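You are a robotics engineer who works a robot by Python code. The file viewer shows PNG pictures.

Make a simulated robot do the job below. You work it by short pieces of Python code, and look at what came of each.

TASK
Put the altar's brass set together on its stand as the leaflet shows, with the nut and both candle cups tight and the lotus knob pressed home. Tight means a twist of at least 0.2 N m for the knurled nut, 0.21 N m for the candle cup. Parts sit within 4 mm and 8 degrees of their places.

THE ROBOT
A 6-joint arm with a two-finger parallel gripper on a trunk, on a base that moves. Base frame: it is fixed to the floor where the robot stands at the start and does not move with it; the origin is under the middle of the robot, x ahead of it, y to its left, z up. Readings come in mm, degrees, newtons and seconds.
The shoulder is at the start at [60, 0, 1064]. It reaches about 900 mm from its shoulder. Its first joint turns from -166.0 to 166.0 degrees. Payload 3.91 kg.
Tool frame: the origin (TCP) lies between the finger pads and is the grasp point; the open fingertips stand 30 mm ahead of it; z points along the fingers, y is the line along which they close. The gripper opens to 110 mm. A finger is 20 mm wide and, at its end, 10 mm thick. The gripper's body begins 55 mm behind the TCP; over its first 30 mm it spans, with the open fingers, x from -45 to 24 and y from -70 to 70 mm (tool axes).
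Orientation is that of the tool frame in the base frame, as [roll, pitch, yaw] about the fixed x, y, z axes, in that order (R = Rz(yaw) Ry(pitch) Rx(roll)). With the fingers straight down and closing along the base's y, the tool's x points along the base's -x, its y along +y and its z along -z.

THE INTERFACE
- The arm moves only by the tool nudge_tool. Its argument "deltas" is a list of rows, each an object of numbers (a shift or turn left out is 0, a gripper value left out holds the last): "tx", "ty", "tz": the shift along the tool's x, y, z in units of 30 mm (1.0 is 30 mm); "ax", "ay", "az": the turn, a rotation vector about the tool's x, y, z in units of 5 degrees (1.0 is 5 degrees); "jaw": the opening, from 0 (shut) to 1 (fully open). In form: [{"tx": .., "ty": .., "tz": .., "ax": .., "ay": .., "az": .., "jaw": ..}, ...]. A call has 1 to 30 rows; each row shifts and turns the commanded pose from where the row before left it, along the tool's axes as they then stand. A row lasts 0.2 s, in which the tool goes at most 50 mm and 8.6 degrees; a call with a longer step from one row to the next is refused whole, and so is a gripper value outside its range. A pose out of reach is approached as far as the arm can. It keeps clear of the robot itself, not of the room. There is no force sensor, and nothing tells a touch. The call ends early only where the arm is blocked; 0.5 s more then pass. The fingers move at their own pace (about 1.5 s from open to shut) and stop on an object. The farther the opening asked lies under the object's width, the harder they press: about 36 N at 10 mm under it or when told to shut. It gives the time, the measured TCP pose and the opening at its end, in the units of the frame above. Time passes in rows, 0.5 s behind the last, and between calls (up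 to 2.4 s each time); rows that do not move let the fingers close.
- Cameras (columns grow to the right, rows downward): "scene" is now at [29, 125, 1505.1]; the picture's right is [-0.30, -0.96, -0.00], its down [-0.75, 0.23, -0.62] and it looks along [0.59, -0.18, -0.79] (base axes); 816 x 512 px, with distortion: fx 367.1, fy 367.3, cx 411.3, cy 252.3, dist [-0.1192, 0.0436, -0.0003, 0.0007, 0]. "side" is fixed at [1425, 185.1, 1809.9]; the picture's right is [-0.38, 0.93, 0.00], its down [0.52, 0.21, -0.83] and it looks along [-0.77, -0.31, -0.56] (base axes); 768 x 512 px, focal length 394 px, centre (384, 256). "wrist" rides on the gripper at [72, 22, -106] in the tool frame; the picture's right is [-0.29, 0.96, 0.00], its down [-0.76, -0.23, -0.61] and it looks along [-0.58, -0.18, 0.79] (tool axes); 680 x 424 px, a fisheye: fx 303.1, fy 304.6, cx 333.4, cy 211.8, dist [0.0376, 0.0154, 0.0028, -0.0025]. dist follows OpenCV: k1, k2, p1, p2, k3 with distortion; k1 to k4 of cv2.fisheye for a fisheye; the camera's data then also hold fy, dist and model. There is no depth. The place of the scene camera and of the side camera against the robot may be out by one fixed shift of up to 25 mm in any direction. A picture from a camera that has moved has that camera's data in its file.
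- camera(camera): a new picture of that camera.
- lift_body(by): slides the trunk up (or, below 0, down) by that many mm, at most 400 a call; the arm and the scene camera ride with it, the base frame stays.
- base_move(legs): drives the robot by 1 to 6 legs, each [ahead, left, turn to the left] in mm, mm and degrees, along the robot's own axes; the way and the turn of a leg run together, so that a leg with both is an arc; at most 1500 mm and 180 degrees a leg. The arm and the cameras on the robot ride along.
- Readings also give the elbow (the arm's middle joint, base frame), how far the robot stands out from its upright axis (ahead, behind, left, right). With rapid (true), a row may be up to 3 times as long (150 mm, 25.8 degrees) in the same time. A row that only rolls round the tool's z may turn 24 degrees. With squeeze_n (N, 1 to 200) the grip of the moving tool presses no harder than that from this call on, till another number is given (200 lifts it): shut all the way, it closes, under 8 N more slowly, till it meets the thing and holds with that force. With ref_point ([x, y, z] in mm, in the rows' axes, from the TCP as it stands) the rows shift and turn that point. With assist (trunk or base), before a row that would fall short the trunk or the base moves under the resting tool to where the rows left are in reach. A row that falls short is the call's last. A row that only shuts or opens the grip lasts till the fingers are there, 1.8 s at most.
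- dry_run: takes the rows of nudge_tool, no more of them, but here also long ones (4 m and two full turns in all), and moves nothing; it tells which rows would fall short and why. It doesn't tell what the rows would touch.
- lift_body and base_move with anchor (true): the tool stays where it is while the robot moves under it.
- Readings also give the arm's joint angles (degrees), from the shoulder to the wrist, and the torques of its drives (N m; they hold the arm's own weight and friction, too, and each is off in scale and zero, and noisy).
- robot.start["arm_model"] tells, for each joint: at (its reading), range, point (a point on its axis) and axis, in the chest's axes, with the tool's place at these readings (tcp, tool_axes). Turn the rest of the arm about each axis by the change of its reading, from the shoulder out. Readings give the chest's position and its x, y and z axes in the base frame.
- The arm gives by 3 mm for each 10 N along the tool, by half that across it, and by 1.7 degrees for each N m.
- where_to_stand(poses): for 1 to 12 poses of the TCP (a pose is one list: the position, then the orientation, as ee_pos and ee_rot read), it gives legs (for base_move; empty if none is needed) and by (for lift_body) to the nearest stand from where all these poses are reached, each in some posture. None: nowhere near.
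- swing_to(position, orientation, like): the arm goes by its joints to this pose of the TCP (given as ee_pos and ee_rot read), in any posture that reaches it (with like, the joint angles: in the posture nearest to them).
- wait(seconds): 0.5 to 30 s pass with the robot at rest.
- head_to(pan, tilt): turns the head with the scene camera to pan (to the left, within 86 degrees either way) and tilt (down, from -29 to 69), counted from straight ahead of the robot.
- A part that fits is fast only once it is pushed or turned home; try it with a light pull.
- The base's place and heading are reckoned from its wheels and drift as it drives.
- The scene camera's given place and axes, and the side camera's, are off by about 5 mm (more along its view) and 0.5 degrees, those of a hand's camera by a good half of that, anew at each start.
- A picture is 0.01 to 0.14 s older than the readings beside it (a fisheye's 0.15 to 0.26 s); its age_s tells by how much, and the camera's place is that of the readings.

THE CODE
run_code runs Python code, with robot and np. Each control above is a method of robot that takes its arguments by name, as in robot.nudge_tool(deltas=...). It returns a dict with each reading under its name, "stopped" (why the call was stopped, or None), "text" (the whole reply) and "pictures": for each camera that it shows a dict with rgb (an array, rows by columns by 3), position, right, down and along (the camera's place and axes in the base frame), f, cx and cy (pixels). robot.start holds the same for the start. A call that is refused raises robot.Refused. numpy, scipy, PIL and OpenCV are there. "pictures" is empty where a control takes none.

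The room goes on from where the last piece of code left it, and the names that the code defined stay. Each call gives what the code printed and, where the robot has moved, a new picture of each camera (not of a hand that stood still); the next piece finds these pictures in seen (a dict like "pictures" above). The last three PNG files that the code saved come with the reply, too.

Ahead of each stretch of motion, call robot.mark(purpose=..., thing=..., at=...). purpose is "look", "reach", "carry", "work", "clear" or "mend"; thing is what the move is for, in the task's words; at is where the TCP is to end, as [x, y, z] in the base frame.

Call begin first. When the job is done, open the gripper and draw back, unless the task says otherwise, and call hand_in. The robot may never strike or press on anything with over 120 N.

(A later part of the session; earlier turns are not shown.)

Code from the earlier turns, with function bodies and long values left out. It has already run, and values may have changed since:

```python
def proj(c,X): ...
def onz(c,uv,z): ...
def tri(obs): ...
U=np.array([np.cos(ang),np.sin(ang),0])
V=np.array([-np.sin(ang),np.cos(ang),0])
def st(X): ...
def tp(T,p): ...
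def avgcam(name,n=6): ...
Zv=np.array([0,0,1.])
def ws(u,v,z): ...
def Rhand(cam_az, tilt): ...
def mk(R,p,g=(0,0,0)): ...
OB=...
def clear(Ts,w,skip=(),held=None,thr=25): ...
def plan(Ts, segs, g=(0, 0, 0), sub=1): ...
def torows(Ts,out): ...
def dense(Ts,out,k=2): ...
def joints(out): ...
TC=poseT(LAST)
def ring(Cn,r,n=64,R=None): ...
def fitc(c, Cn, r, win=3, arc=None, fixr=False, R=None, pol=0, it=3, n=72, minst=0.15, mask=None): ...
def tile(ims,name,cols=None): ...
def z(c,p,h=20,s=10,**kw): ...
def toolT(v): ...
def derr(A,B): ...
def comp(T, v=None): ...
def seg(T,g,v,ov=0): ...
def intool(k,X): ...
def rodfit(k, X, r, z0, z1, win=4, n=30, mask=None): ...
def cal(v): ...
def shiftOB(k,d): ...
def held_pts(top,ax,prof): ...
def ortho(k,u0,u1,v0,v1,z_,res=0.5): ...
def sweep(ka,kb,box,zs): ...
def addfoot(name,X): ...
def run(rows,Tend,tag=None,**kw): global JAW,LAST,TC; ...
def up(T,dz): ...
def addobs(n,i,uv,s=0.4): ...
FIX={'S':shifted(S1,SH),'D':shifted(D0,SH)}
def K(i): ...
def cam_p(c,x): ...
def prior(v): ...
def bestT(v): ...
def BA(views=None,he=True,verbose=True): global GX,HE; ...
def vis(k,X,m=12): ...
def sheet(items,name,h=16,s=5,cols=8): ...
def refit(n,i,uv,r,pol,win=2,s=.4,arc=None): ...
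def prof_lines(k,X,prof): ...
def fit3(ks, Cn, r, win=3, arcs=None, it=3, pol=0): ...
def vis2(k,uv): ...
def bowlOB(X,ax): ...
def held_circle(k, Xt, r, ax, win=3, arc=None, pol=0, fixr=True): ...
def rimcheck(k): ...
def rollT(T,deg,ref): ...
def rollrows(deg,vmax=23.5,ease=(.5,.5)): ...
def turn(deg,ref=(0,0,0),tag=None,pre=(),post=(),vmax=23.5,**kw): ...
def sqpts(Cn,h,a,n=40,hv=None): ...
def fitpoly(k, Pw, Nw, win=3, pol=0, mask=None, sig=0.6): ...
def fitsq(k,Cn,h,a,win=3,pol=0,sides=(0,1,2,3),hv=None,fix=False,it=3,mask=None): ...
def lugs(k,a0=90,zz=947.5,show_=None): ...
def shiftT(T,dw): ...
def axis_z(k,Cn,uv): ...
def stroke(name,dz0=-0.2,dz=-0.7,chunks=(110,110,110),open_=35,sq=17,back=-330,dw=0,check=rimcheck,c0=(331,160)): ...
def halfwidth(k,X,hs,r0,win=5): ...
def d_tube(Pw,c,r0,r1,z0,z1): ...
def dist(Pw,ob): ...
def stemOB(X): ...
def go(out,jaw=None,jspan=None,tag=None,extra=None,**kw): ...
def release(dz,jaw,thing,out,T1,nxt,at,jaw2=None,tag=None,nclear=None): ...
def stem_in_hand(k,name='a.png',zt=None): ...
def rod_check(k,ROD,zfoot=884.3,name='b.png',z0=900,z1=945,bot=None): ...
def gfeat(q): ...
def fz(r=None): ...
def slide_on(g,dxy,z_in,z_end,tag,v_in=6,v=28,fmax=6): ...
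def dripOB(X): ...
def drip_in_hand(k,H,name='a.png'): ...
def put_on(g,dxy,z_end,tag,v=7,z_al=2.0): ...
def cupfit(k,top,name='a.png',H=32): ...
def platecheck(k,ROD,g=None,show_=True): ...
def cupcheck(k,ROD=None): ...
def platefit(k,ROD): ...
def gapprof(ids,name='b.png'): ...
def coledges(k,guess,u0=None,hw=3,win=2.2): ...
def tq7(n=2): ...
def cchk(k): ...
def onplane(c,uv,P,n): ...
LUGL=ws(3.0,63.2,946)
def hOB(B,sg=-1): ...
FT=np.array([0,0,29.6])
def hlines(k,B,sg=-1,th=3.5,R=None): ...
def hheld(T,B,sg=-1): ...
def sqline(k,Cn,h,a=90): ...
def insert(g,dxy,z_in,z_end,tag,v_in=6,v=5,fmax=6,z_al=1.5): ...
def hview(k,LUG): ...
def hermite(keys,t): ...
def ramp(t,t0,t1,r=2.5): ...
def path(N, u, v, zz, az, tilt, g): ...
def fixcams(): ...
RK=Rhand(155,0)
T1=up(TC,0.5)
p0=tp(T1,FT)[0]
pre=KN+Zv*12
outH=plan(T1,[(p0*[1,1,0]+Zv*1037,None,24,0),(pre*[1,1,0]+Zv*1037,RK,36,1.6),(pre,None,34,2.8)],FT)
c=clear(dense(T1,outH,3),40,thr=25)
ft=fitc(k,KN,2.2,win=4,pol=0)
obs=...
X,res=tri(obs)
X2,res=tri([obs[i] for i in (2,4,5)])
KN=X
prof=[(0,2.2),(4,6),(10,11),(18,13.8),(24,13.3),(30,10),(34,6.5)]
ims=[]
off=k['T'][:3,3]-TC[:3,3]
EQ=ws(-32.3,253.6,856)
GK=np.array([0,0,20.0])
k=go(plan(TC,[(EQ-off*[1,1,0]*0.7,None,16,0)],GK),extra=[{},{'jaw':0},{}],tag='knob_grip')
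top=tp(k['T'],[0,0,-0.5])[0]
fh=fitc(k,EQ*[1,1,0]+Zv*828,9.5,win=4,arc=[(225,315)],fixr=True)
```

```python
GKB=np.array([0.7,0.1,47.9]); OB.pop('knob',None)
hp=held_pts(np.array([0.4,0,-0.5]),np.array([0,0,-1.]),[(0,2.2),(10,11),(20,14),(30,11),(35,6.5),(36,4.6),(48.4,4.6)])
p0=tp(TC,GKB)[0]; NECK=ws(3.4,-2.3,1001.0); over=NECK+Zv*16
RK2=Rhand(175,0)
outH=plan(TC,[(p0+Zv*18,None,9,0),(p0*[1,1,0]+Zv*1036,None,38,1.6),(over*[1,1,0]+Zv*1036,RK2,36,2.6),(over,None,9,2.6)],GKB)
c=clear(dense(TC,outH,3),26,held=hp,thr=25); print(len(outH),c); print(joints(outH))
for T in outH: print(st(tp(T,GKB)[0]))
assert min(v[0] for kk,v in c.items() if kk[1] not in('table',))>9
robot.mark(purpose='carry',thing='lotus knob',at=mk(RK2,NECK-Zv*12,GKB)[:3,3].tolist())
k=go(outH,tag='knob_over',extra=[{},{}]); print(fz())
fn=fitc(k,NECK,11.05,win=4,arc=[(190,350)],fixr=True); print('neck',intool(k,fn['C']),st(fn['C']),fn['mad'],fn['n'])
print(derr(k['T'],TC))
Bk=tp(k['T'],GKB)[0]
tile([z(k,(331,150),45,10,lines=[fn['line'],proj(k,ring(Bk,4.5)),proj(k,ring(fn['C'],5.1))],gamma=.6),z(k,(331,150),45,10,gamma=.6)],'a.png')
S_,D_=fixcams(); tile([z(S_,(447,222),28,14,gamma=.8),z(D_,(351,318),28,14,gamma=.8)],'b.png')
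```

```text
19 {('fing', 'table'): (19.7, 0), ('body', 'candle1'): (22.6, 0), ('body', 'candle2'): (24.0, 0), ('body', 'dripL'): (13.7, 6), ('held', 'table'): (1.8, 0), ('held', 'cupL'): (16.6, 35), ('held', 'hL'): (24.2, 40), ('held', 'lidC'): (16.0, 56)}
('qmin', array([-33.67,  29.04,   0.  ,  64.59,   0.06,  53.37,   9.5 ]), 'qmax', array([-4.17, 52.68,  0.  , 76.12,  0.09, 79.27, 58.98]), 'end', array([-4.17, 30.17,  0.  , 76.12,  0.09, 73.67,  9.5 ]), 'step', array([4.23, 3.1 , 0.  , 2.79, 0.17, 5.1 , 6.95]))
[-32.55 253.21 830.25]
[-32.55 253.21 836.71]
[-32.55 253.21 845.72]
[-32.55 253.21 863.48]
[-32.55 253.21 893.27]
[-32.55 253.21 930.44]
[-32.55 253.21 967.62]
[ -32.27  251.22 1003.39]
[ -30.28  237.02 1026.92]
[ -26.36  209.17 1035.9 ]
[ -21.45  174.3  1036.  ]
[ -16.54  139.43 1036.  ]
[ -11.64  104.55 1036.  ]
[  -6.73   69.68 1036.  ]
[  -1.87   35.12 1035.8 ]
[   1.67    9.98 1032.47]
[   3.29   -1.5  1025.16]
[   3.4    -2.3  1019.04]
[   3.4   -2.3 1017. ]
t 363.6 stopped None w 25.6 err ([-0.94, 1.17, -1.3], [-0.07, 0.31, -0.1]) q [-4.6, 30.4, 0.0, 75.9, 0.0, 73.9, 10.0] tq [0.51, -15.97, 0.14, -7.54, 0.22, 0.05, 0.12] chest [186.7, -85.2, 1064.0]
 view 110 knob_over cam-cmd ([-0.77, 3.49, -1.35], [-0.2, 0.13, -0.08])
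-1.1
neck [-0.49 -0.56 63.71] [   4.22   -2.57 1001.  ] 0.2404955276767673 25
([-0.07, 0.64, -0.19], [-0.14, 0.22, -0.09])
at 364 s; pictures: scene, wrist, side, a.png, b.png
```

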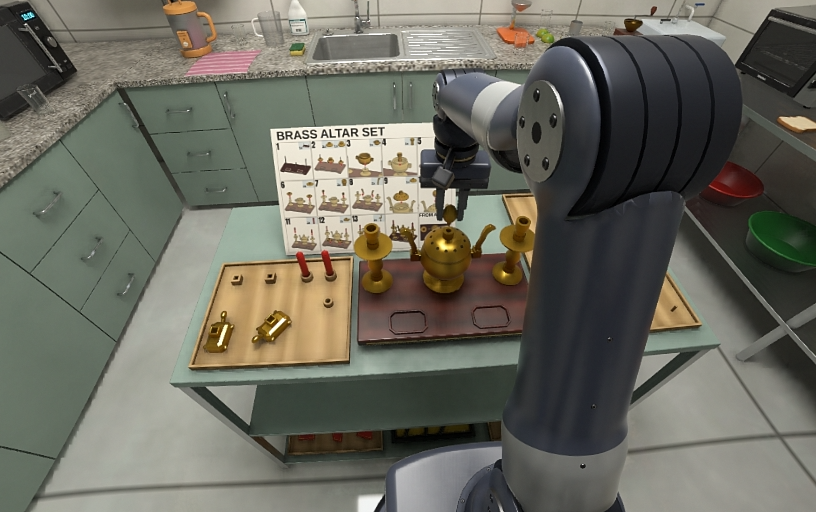

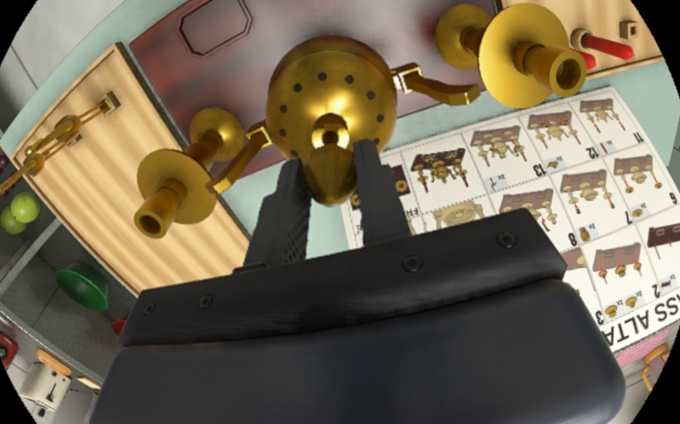

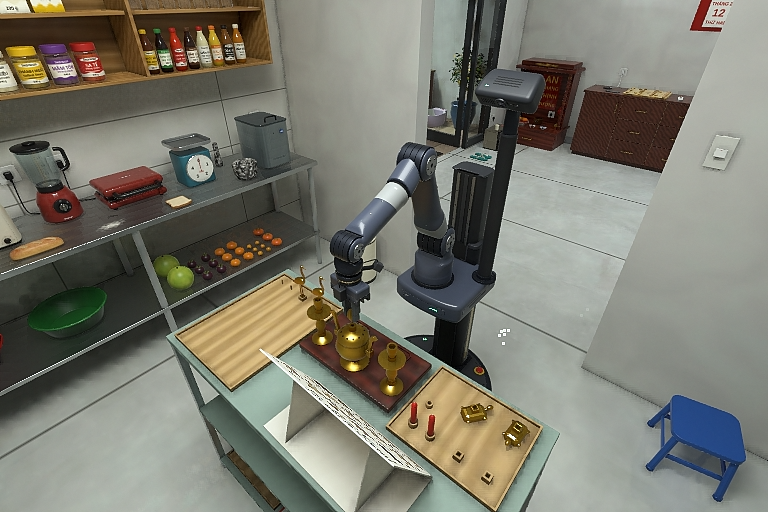

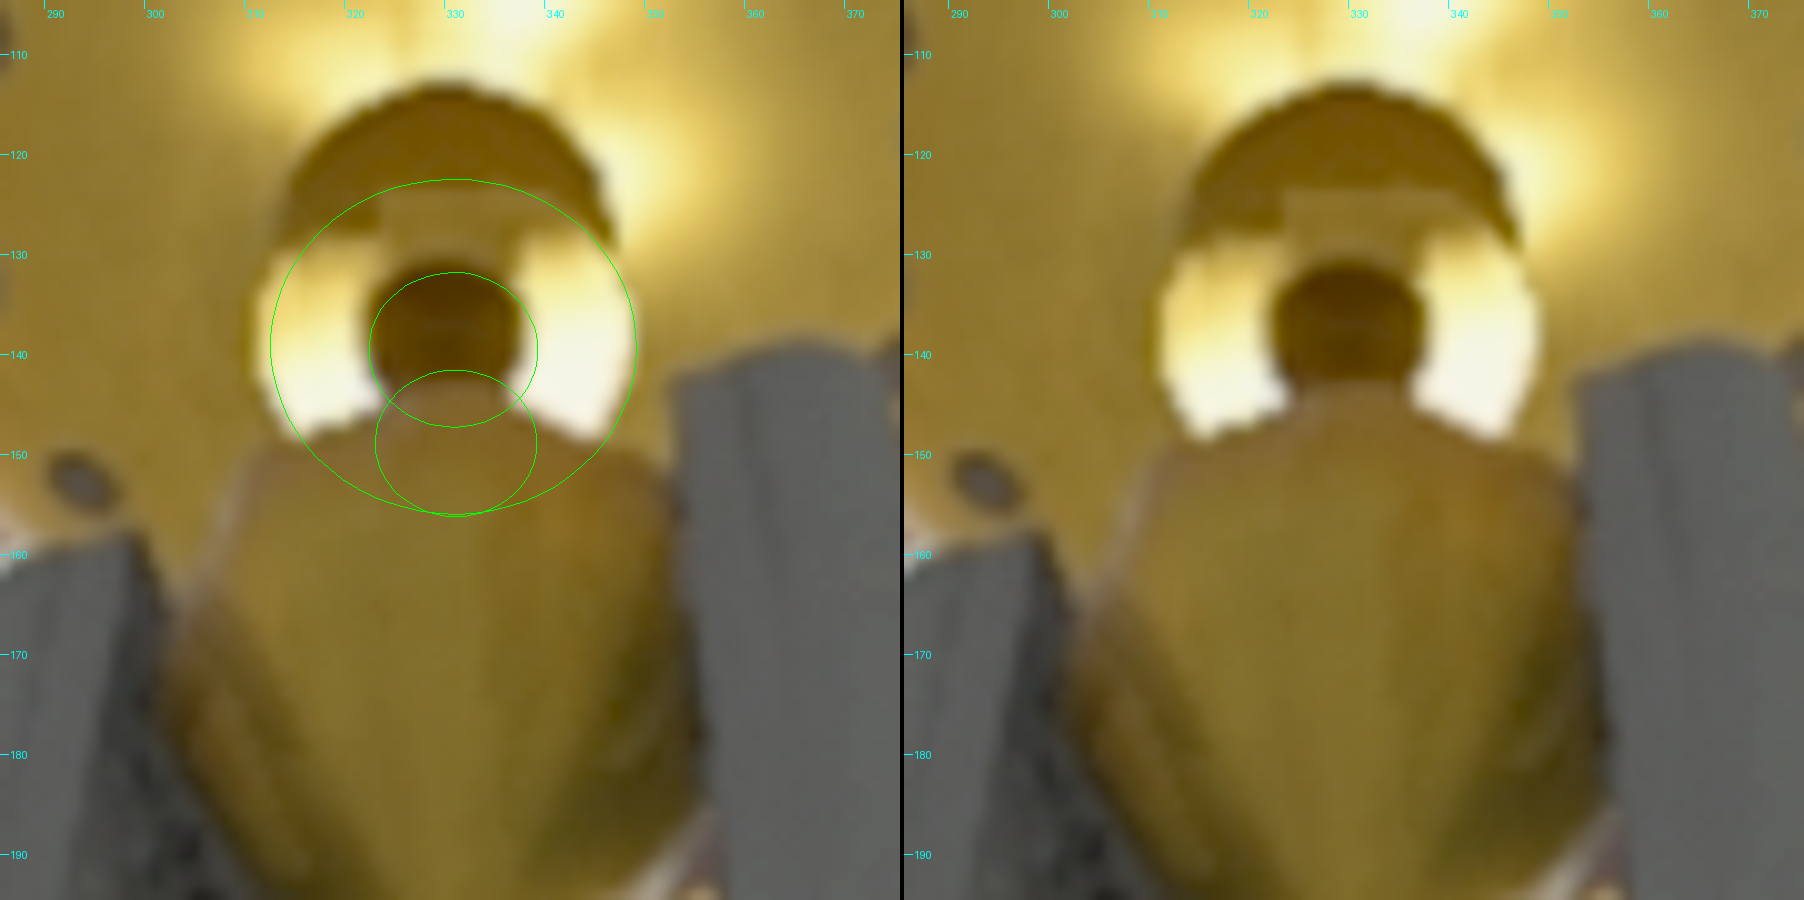

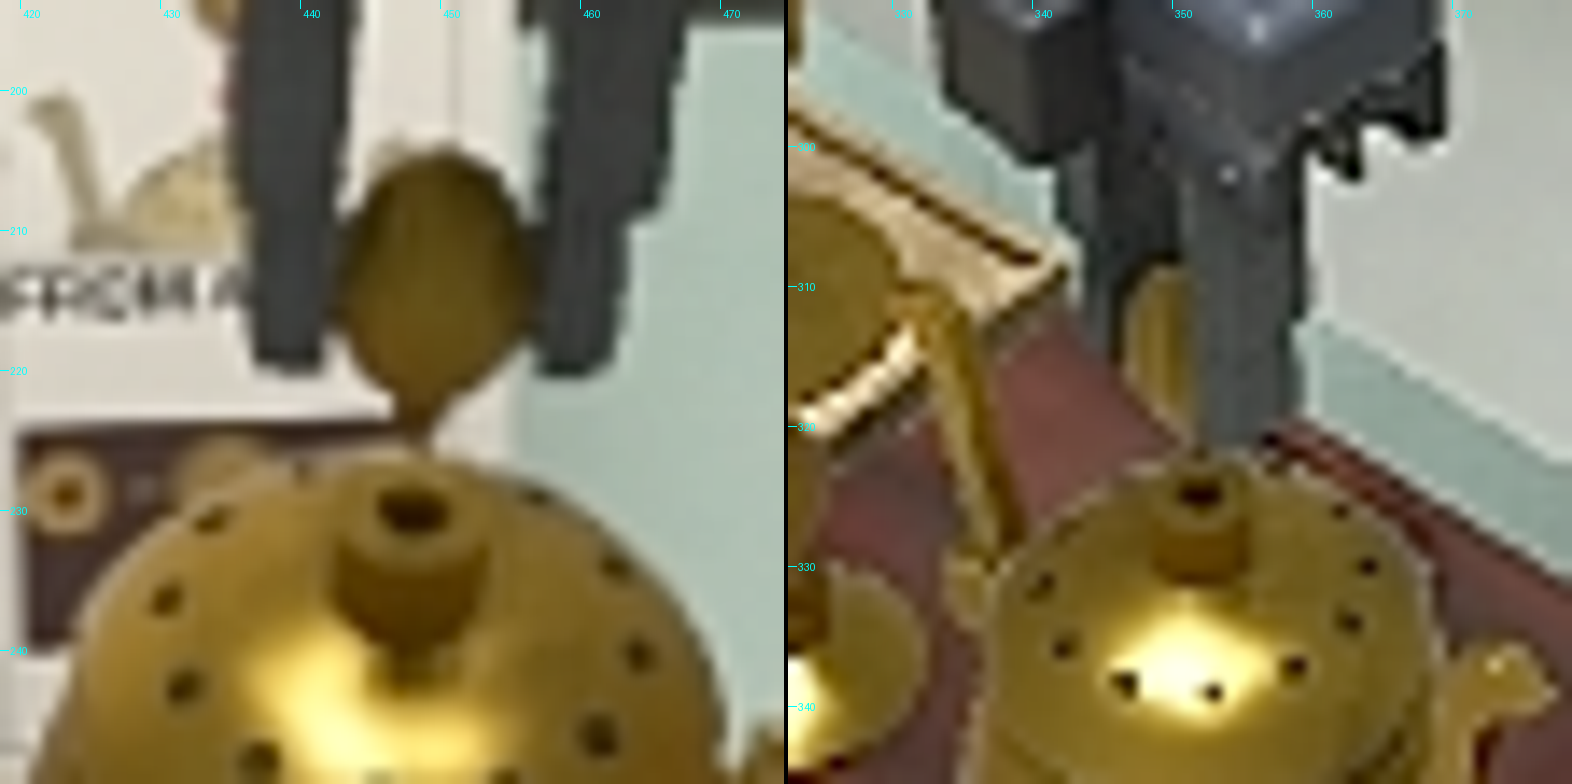

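```python
fh=fitc(k,onz(k,(330,138.5),1001),5.1,win=2,pol=1,arc=[(150,30)]); print('hole',intool(k,fh['C']),st(fh['C']),fh['r'],fh['mad'],fh['n'],fh['uv'])
fb=fitc(k,fh['C']-Zv*13.5,11.05,win=2.5,arc=[(200,340)],fixr=True); print('neck base',intool(k,fb['C']),st(fb['C']),fb['mad'],fb['n'])
print('stem st',st(Bk))
for c_ in (S_,D_): print(proj(c_,fh['C']).round(1),proj(c_,Bk).round(1),proj(c_,Bk+Zv*13).round(1),proj(c_,Bk+Zv*48.4).round(1))
S4,_=avgcam('scene',4); S4=dict(FIX['S'],rgb=S4['rgb'])
tile([z(S4,(448,222),12,34,gamma=.8),z(k,(330,140),17,24,gamma=.5,lines=[fh['line'],fb['line']])],'a.png')
```

```text
hole [ 0.73 -0.8  63.71] [   2.98   -2.71 1001.  ] 4.8400763862975955 0.06162821932236895 49 [329.9  137.97]
neck base [ 0.74 -0.72 77.21] [  2.93  -2.66 987.5 ] 0.06849403548167743 27
stem st [   3.15   -1.77 1016.81]
[[448.4 229.7]] [[448.5 223.7]] [[449.  218.7]] [[450.5 204.2]]
[[351.5 324.6]] [[351.5 320.7]] [[351.3 317.3]] [[350.7 307.8]]
at 364 s; pictures: a.png
```

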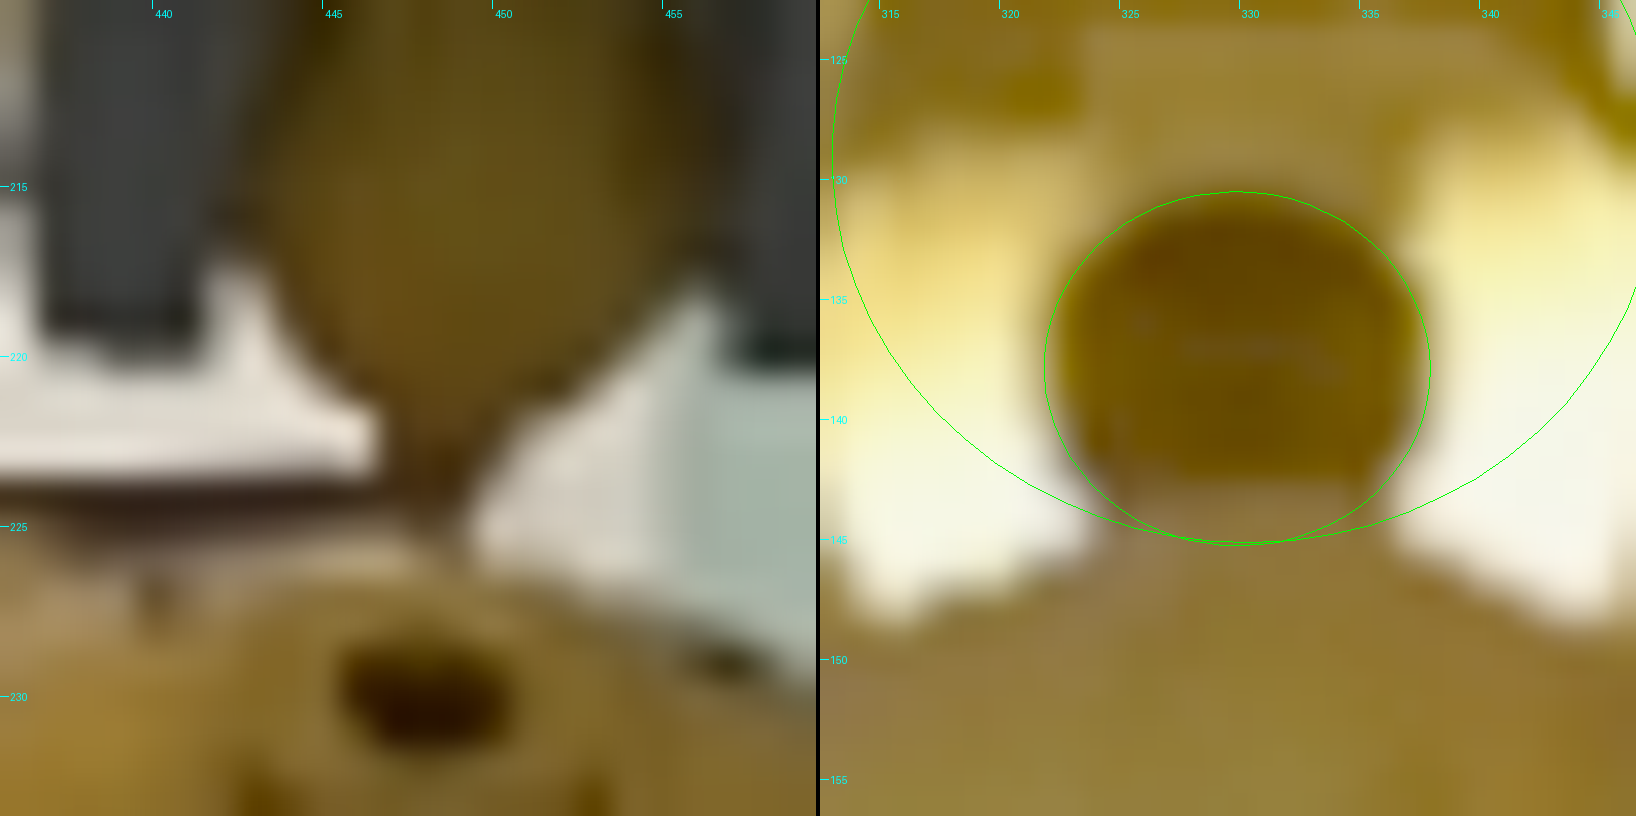

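```python
k=insert(GKB,-U*0.15-V*0.95,997.0,990.0,'knob_in',v_in=7,v=3.5,fmax=6)
def knobcheck(k,name='a.png'):
    fb=fitc(k,ws(3,-2.7,987.5),11.05,win=3.5,arc=[(215,325)],fixr=True); print('neck base',intool(k,fb['C']).round(2),st(fb['C']),fb['uv'].round(2),round(fb['mad'],2),fb['n'])
    fr=fitc(k,ws(3,-2.5,964),46.6,win=4,arc=[(170,10)]); print('lid rim',intool(k,k['position']+(fr['C']-k['position'])*46.65/fr['r']).round(2),fr['uv'].round(2),round(fr['r'],2),round(fr['mad'],2))
    print('cmd z',st(tp(TC,GKB)[0])[2],'Fz',fz(),derr(k['T'],TC))
    S_,D_=fixcams(); tile([z(k,(331,165),50,6,lines=[fb['line']],gamma=.6),z(S_,(447,228),20,15,gamma=.7),z(D_,(351,322),20,15,gamma=.7)],name)
knobcheck(k)
```

```text
t 365.2 stopped None w 25.6 err ([-1.52, 0.83, 0.0], [-0.07, 0.31, 0.4]) q [-4.4, 31.6, 0.0, 77.8, 0.0, 70.9, 9.3] tq [0.59, -15.28, -0.09, -6.41, 0.02, -0.05, 0.15] chest [186.6, -85.0, 1064.1]
Fz -1.1 0.7
t 366.3 stopped None w 25.6 err ([-0.2, -0.0, -0.1], [-0.07, 0.41, 0.3]) q [-4.4, 32.2, 0.0, 78.3, 0.0, 69.9, 9.3] tq [1.62, -15.6, -0.01, -7.93, -0.12, -0.31, 0.06] chest [186.6, -85.0, 1064.0]
 view 111 knob_in cam-cmd ([0.4, 2.7, -1.2], [-0.06, 0.44, 0.52])
Fz 0.3
neck base [ 0.48  0.87 50.52] [  3.52  -2.36 987.5 ] [332.6  146.95] 0.07 21
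lid rim [ 0.8   0.79 74.63] [332.46 130.3 ] 46.49 0.07
cmd z 990.0000000000001 Fz 0.3 ([0.36, 0.2, 0.11], [-0.06, 0.42, 0.41])
at 366 s; pictures: scene, wrist, side, a.png
```

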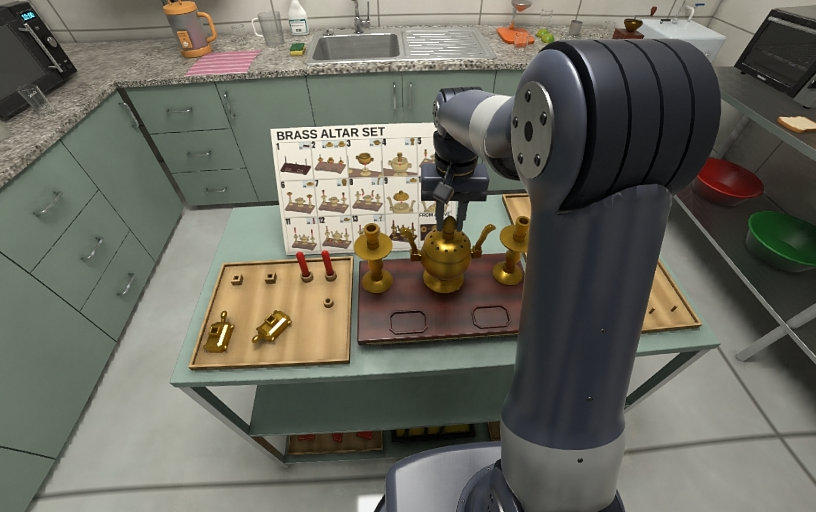

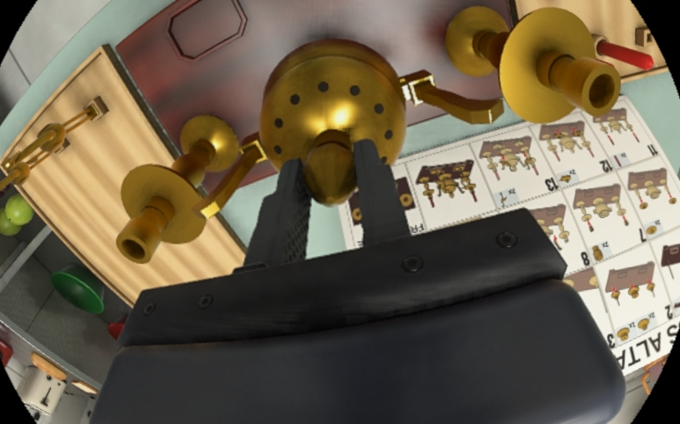

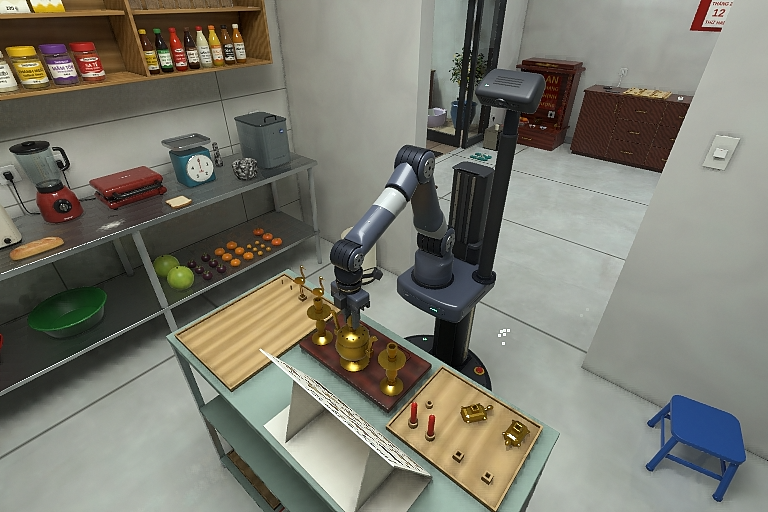

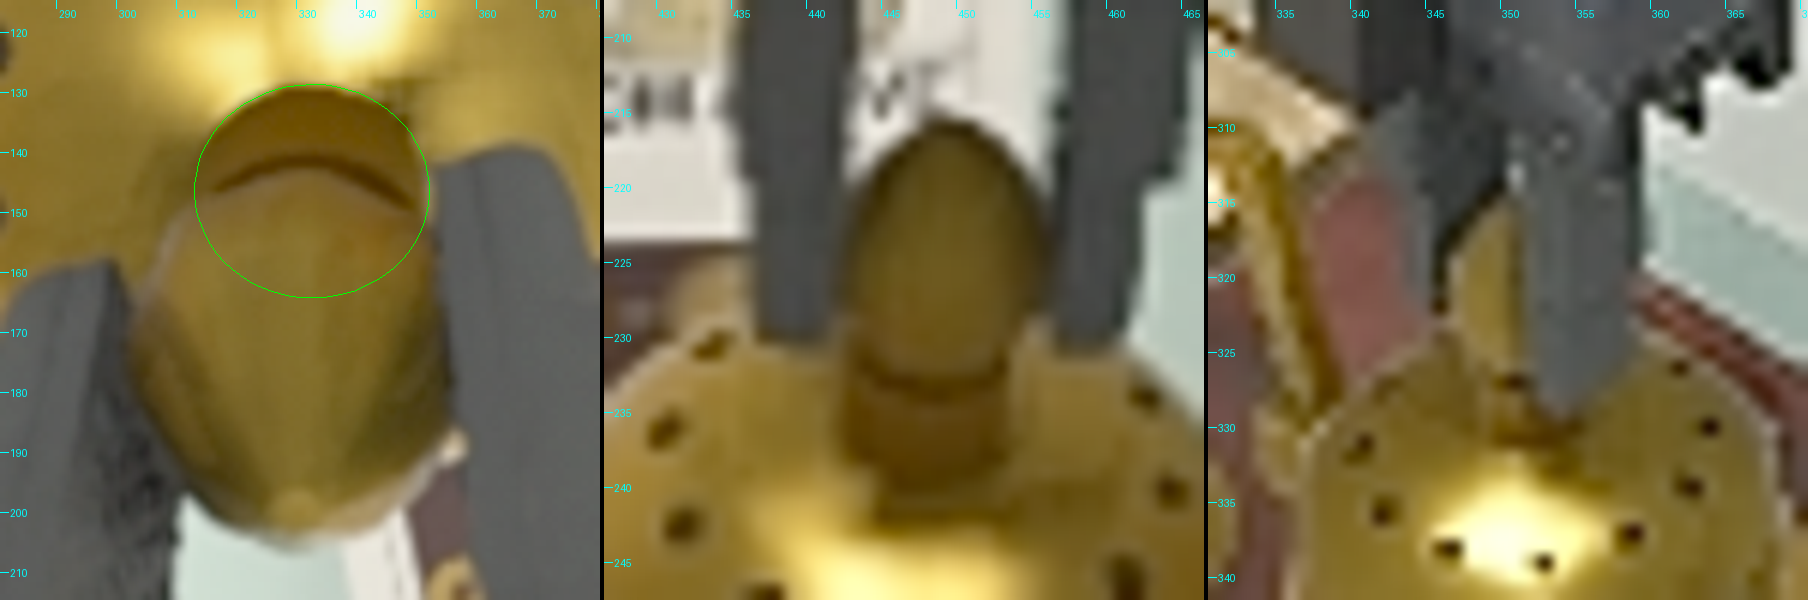

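```python
robot.mark(purpose='work',thing='lotus knob',at=shiftT(TC,-Zv*8)[:3,3].tolist())
T1=shiftT(TC,-Zv*2.5+V*0.6); T2=shiftT(T1,-Zv*2.5)
k=run(torows(TC,[T1,T2])+[{}],T2,'knob_p1'); knobcheck(k)
```

```text
t 367.0 stopped None w 25.6 err ([-1.89, 1.69, 0.9], [-0.18, 0.22, 0.4]) q [-4.5, 32.3, 0.0, 78.3, -0.1, 69.6, 9.5] tq [1.9, -12.12, 0.08, -5.51, -0.13, -0.51, 0.01] chest [186.0, -85.5, 1064.0]
 view 112 knob_p1 cam-cmd ([-0.72, 2.57, 2.54], [-0.18, 0.21, 0.45])
neck base [ 1.63  0.55 46.58] [  1.91  -1.73 987.5 ] [331.41 148.34] 0.06 18
lid rim [ 1.07  0.43 73.18] [331.77 130.94] 45.84 0.06
cmd z 985.0000000000001 Fz 7.7 ([-0.27, 0.55, 1.18], [-0.18, 0.21, 0.43])
at 367 s; pictures: scene, wrist, side, a.png
```

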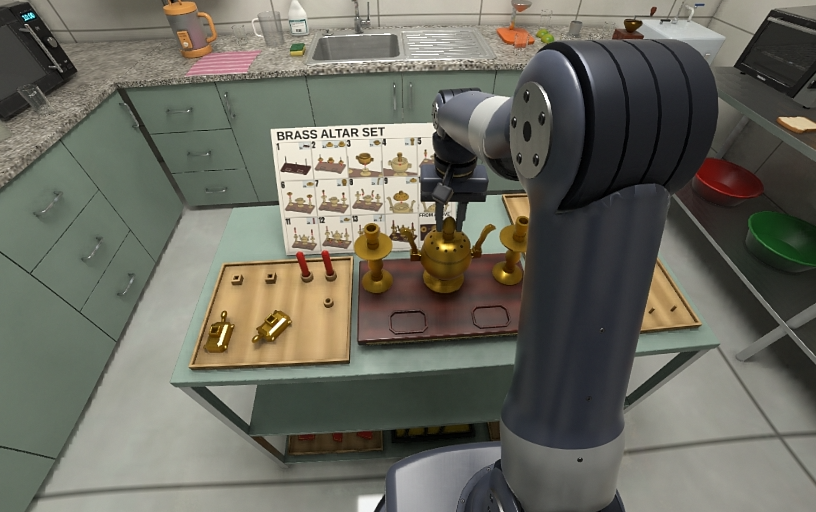

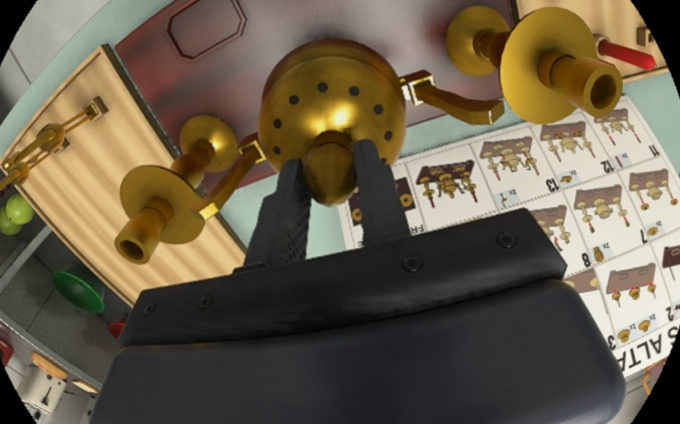

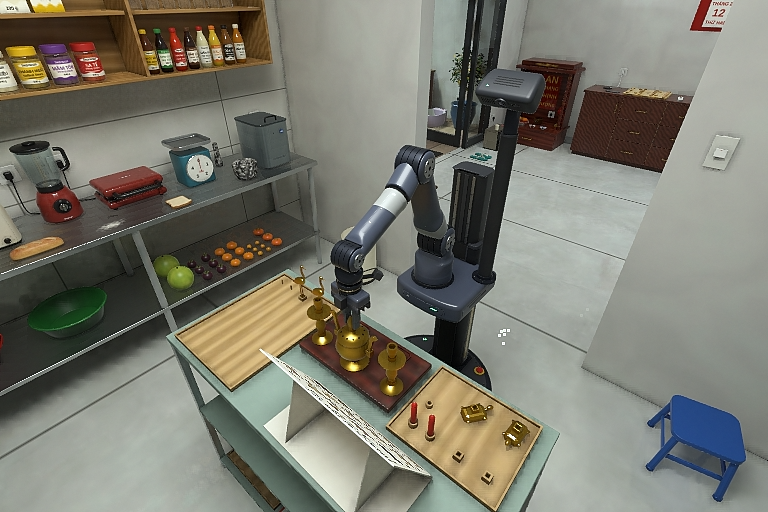

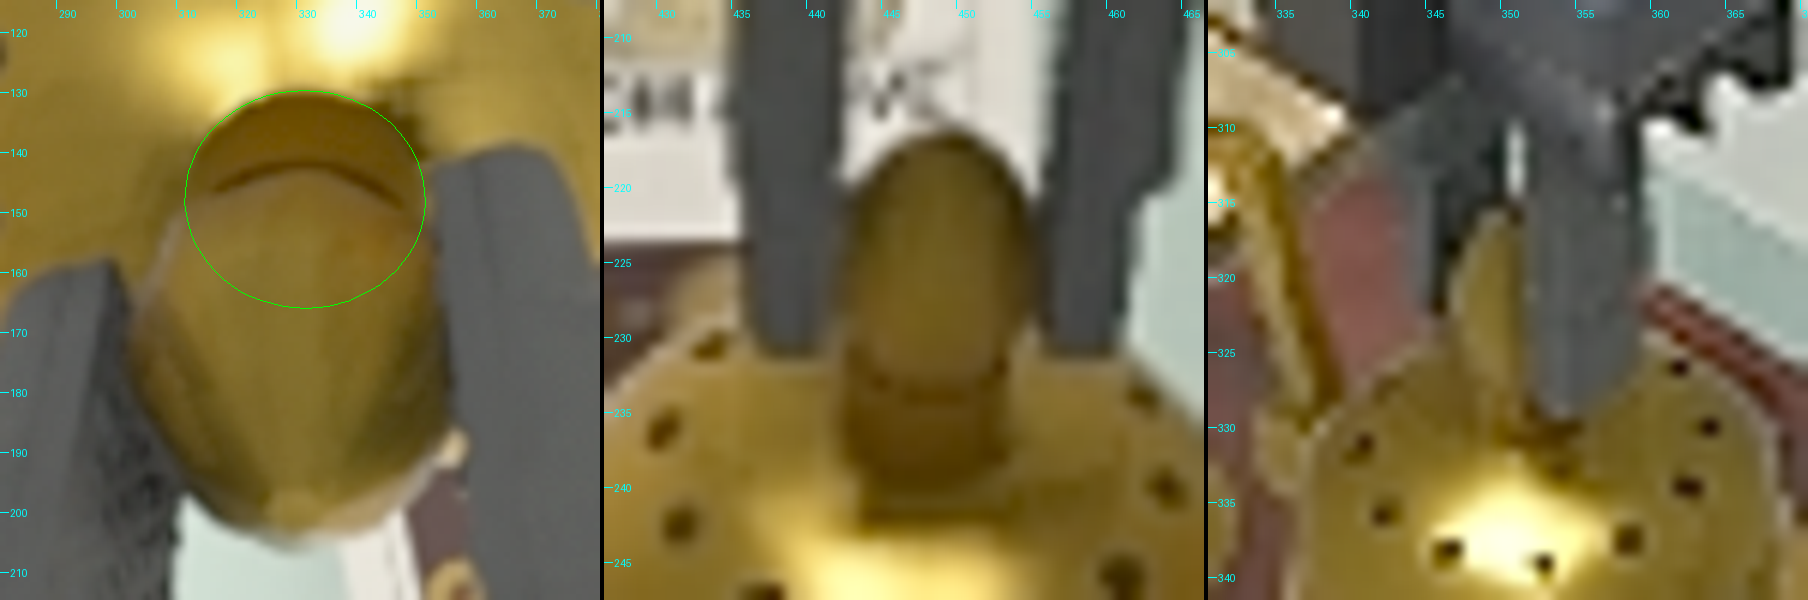

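```python
T1=shiftT(TC,-Zv*2.7+V*0.5); T2=shiftT(T1,-Zv*2.7)
k=run(torows(TC,[T1,T2])+[{}],T2,'knob_p2'); knobcheck(k)
tile([z(K(i),(331,165),45,6,gamma=.6) for i in (111,112,113)],'b.png')
```

```text
t 367.7 stopped None w 25.6 err ([-1.99, 1.16, 6.2], [-0.2, 0.02, 0.5]) q [-4.6, 32.3, 0.0, 78.5, -0.2, 69.2, 9.5] tq [0.47, -7.0, 0.03, -1.12, 0.42, -0.28, 0.11] chest [185.6, -85.7, 1064.1]
 view 113 knob_p2 cam-cmd ([-0.46, 2.27, 8.65], [-0.21, -0.12, 0.51])
neck base [ 1.11  0.43 48.32] [  2.38  -1.15 987.5 ] [331.51 147.85] 0.07 20
lid rim [ 1.25  0.36 73.23] [331.58 130.69] 46.28 0.09
cmd z 979.6 Fz 18.5 ([-0.52, 0.82, 8.32], [-0.2, -0.05, 0.5])
at 368 s; pictures: scene, wrist, side, a.png, b.png
```

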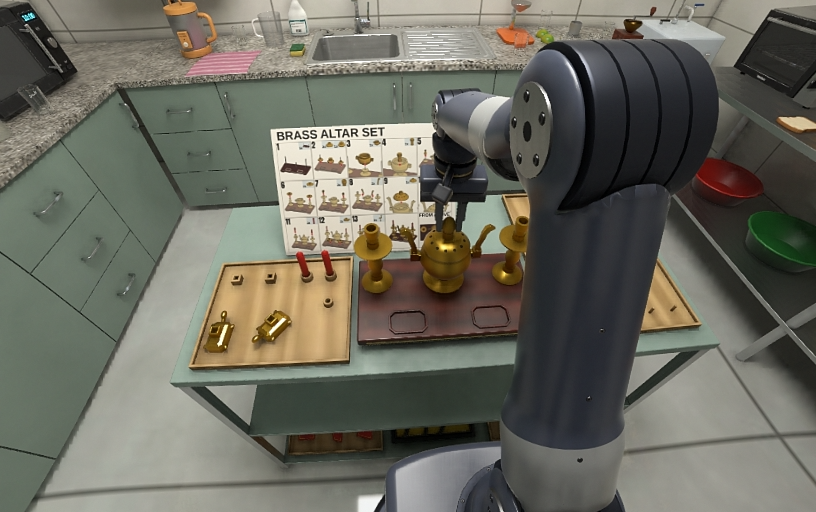

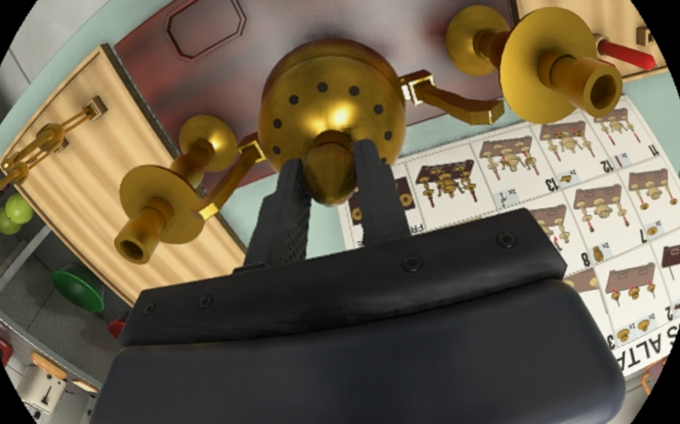

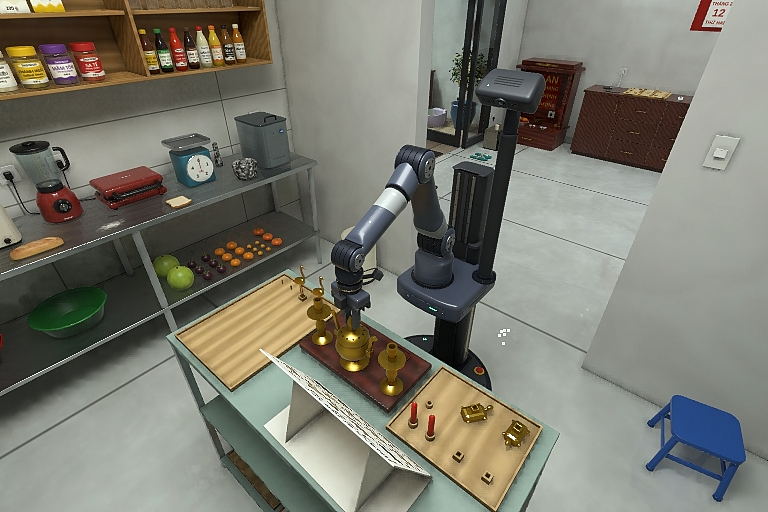

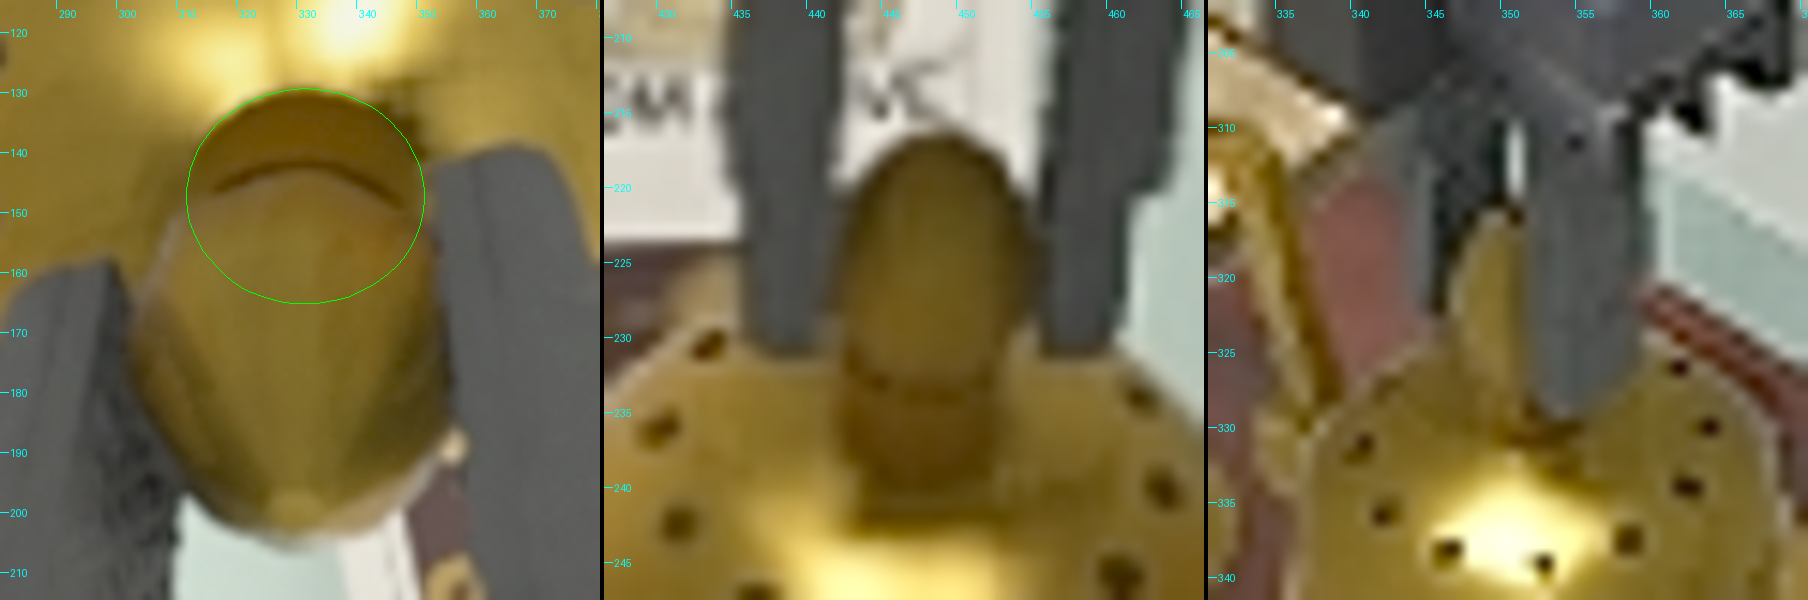

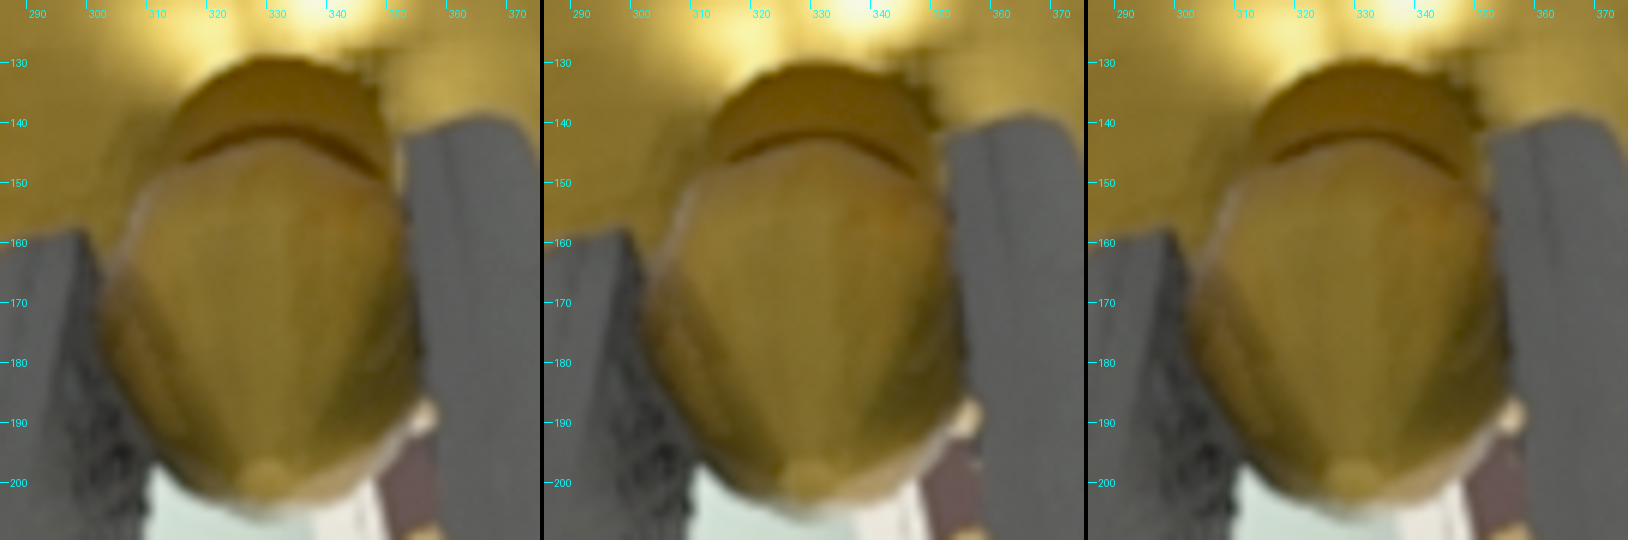

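```python
z0=st(tp(TC,GKB)[0])[2]
Ts=[shiftT(TC,Zv*(zz-z0)) for zz in (984,988.2,990.8)]
k=run(torows(TC,Ts)+[{},{}],Ts[-1],'knob_pull'); knobcheck(k)
def blobs(k,pts,h=7):
    o=[]
    for p in pts:
        c=np.array(p,float)
        for _ in range(3):
            x0,y0=np.round(c).astype(int); w=k['rgb'][y0-h:y0+h+1,x0-h:x0+h+1].astype(float); g=w[...,0]-w[...,2]; m=np.clip(np.percentile(g,75)*.6-g,0,None)
            Y,X=np.mgrid[y0-h:y0+h+1,x0-h:x0+h+1]; c=np.array([(m*X).sum(),(m*Y).sum()])/m.sum()
        o.append(c)
    return np.array(o)
vents=[(276,123),(294,100),(322,87),(354,90),(378,108),(389,136)]
for i in (111,112,113,114):
    kk=K(i); b=blobs(kk,vents); print(i,kk['tag'],b.mean(0).round(2),'span %.2f'%np.linalg.norm(b[0]-b[5]),[ (fitsq(kk,L_,8,0,win=2.5,pol=-1,sides=(1,2,3))['uv']).round(2).tolist() for L_ in (LUGL,)])
tile([z(K(i),(345,115),85,4,gamma=.7) for i in (113,114)],'b.png')
```

```text
t 368.8 stopped None w 25.6 err ([-0.78, 1.97, -1.6], [-0.17, 0.32, 0.4]) q [-4.6, 32.0, 0.0, 78.4, -0.1, 69.8, 9.6] tq [0.83, -17.13, 0.22, -8.35, 0.21, -0.03, 0.07] chest [185.6, -85.6, 1064.4]
 view 114 knob_pull cam-cmd ([0.06, 3.7, -2.15], [-0.17, 0.19, 0.46])
neck base [-0.05 -0.1  50.76] [  3.91  -1.7  987.5 ] [331.24 148.03] 0.06 18
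lid rim [ 0.97  0.26 73.64] [331.56 130.88] 46.81 0.06
cmd z 990.7999999999998 Fz -3.0 ([0.15, 0.87, -0.44], [-0.17, 0.25, 0.43])
111 knob_in [336.07 106.78] span 110.62 [[423.15, 89.58]]
112 knob_p1 [335.39 107.42] span 111.58 [[423.12, 89.76]]
113 knob_p2 [335.32 107.33] span 111.58 [[423.02, 89.57]]
114 knob_pull [335.32 107.59] span 111.47 [[421.56, 90.14]]
at 369 s; pictures: scene, wrist, side, a.png, b.png
```

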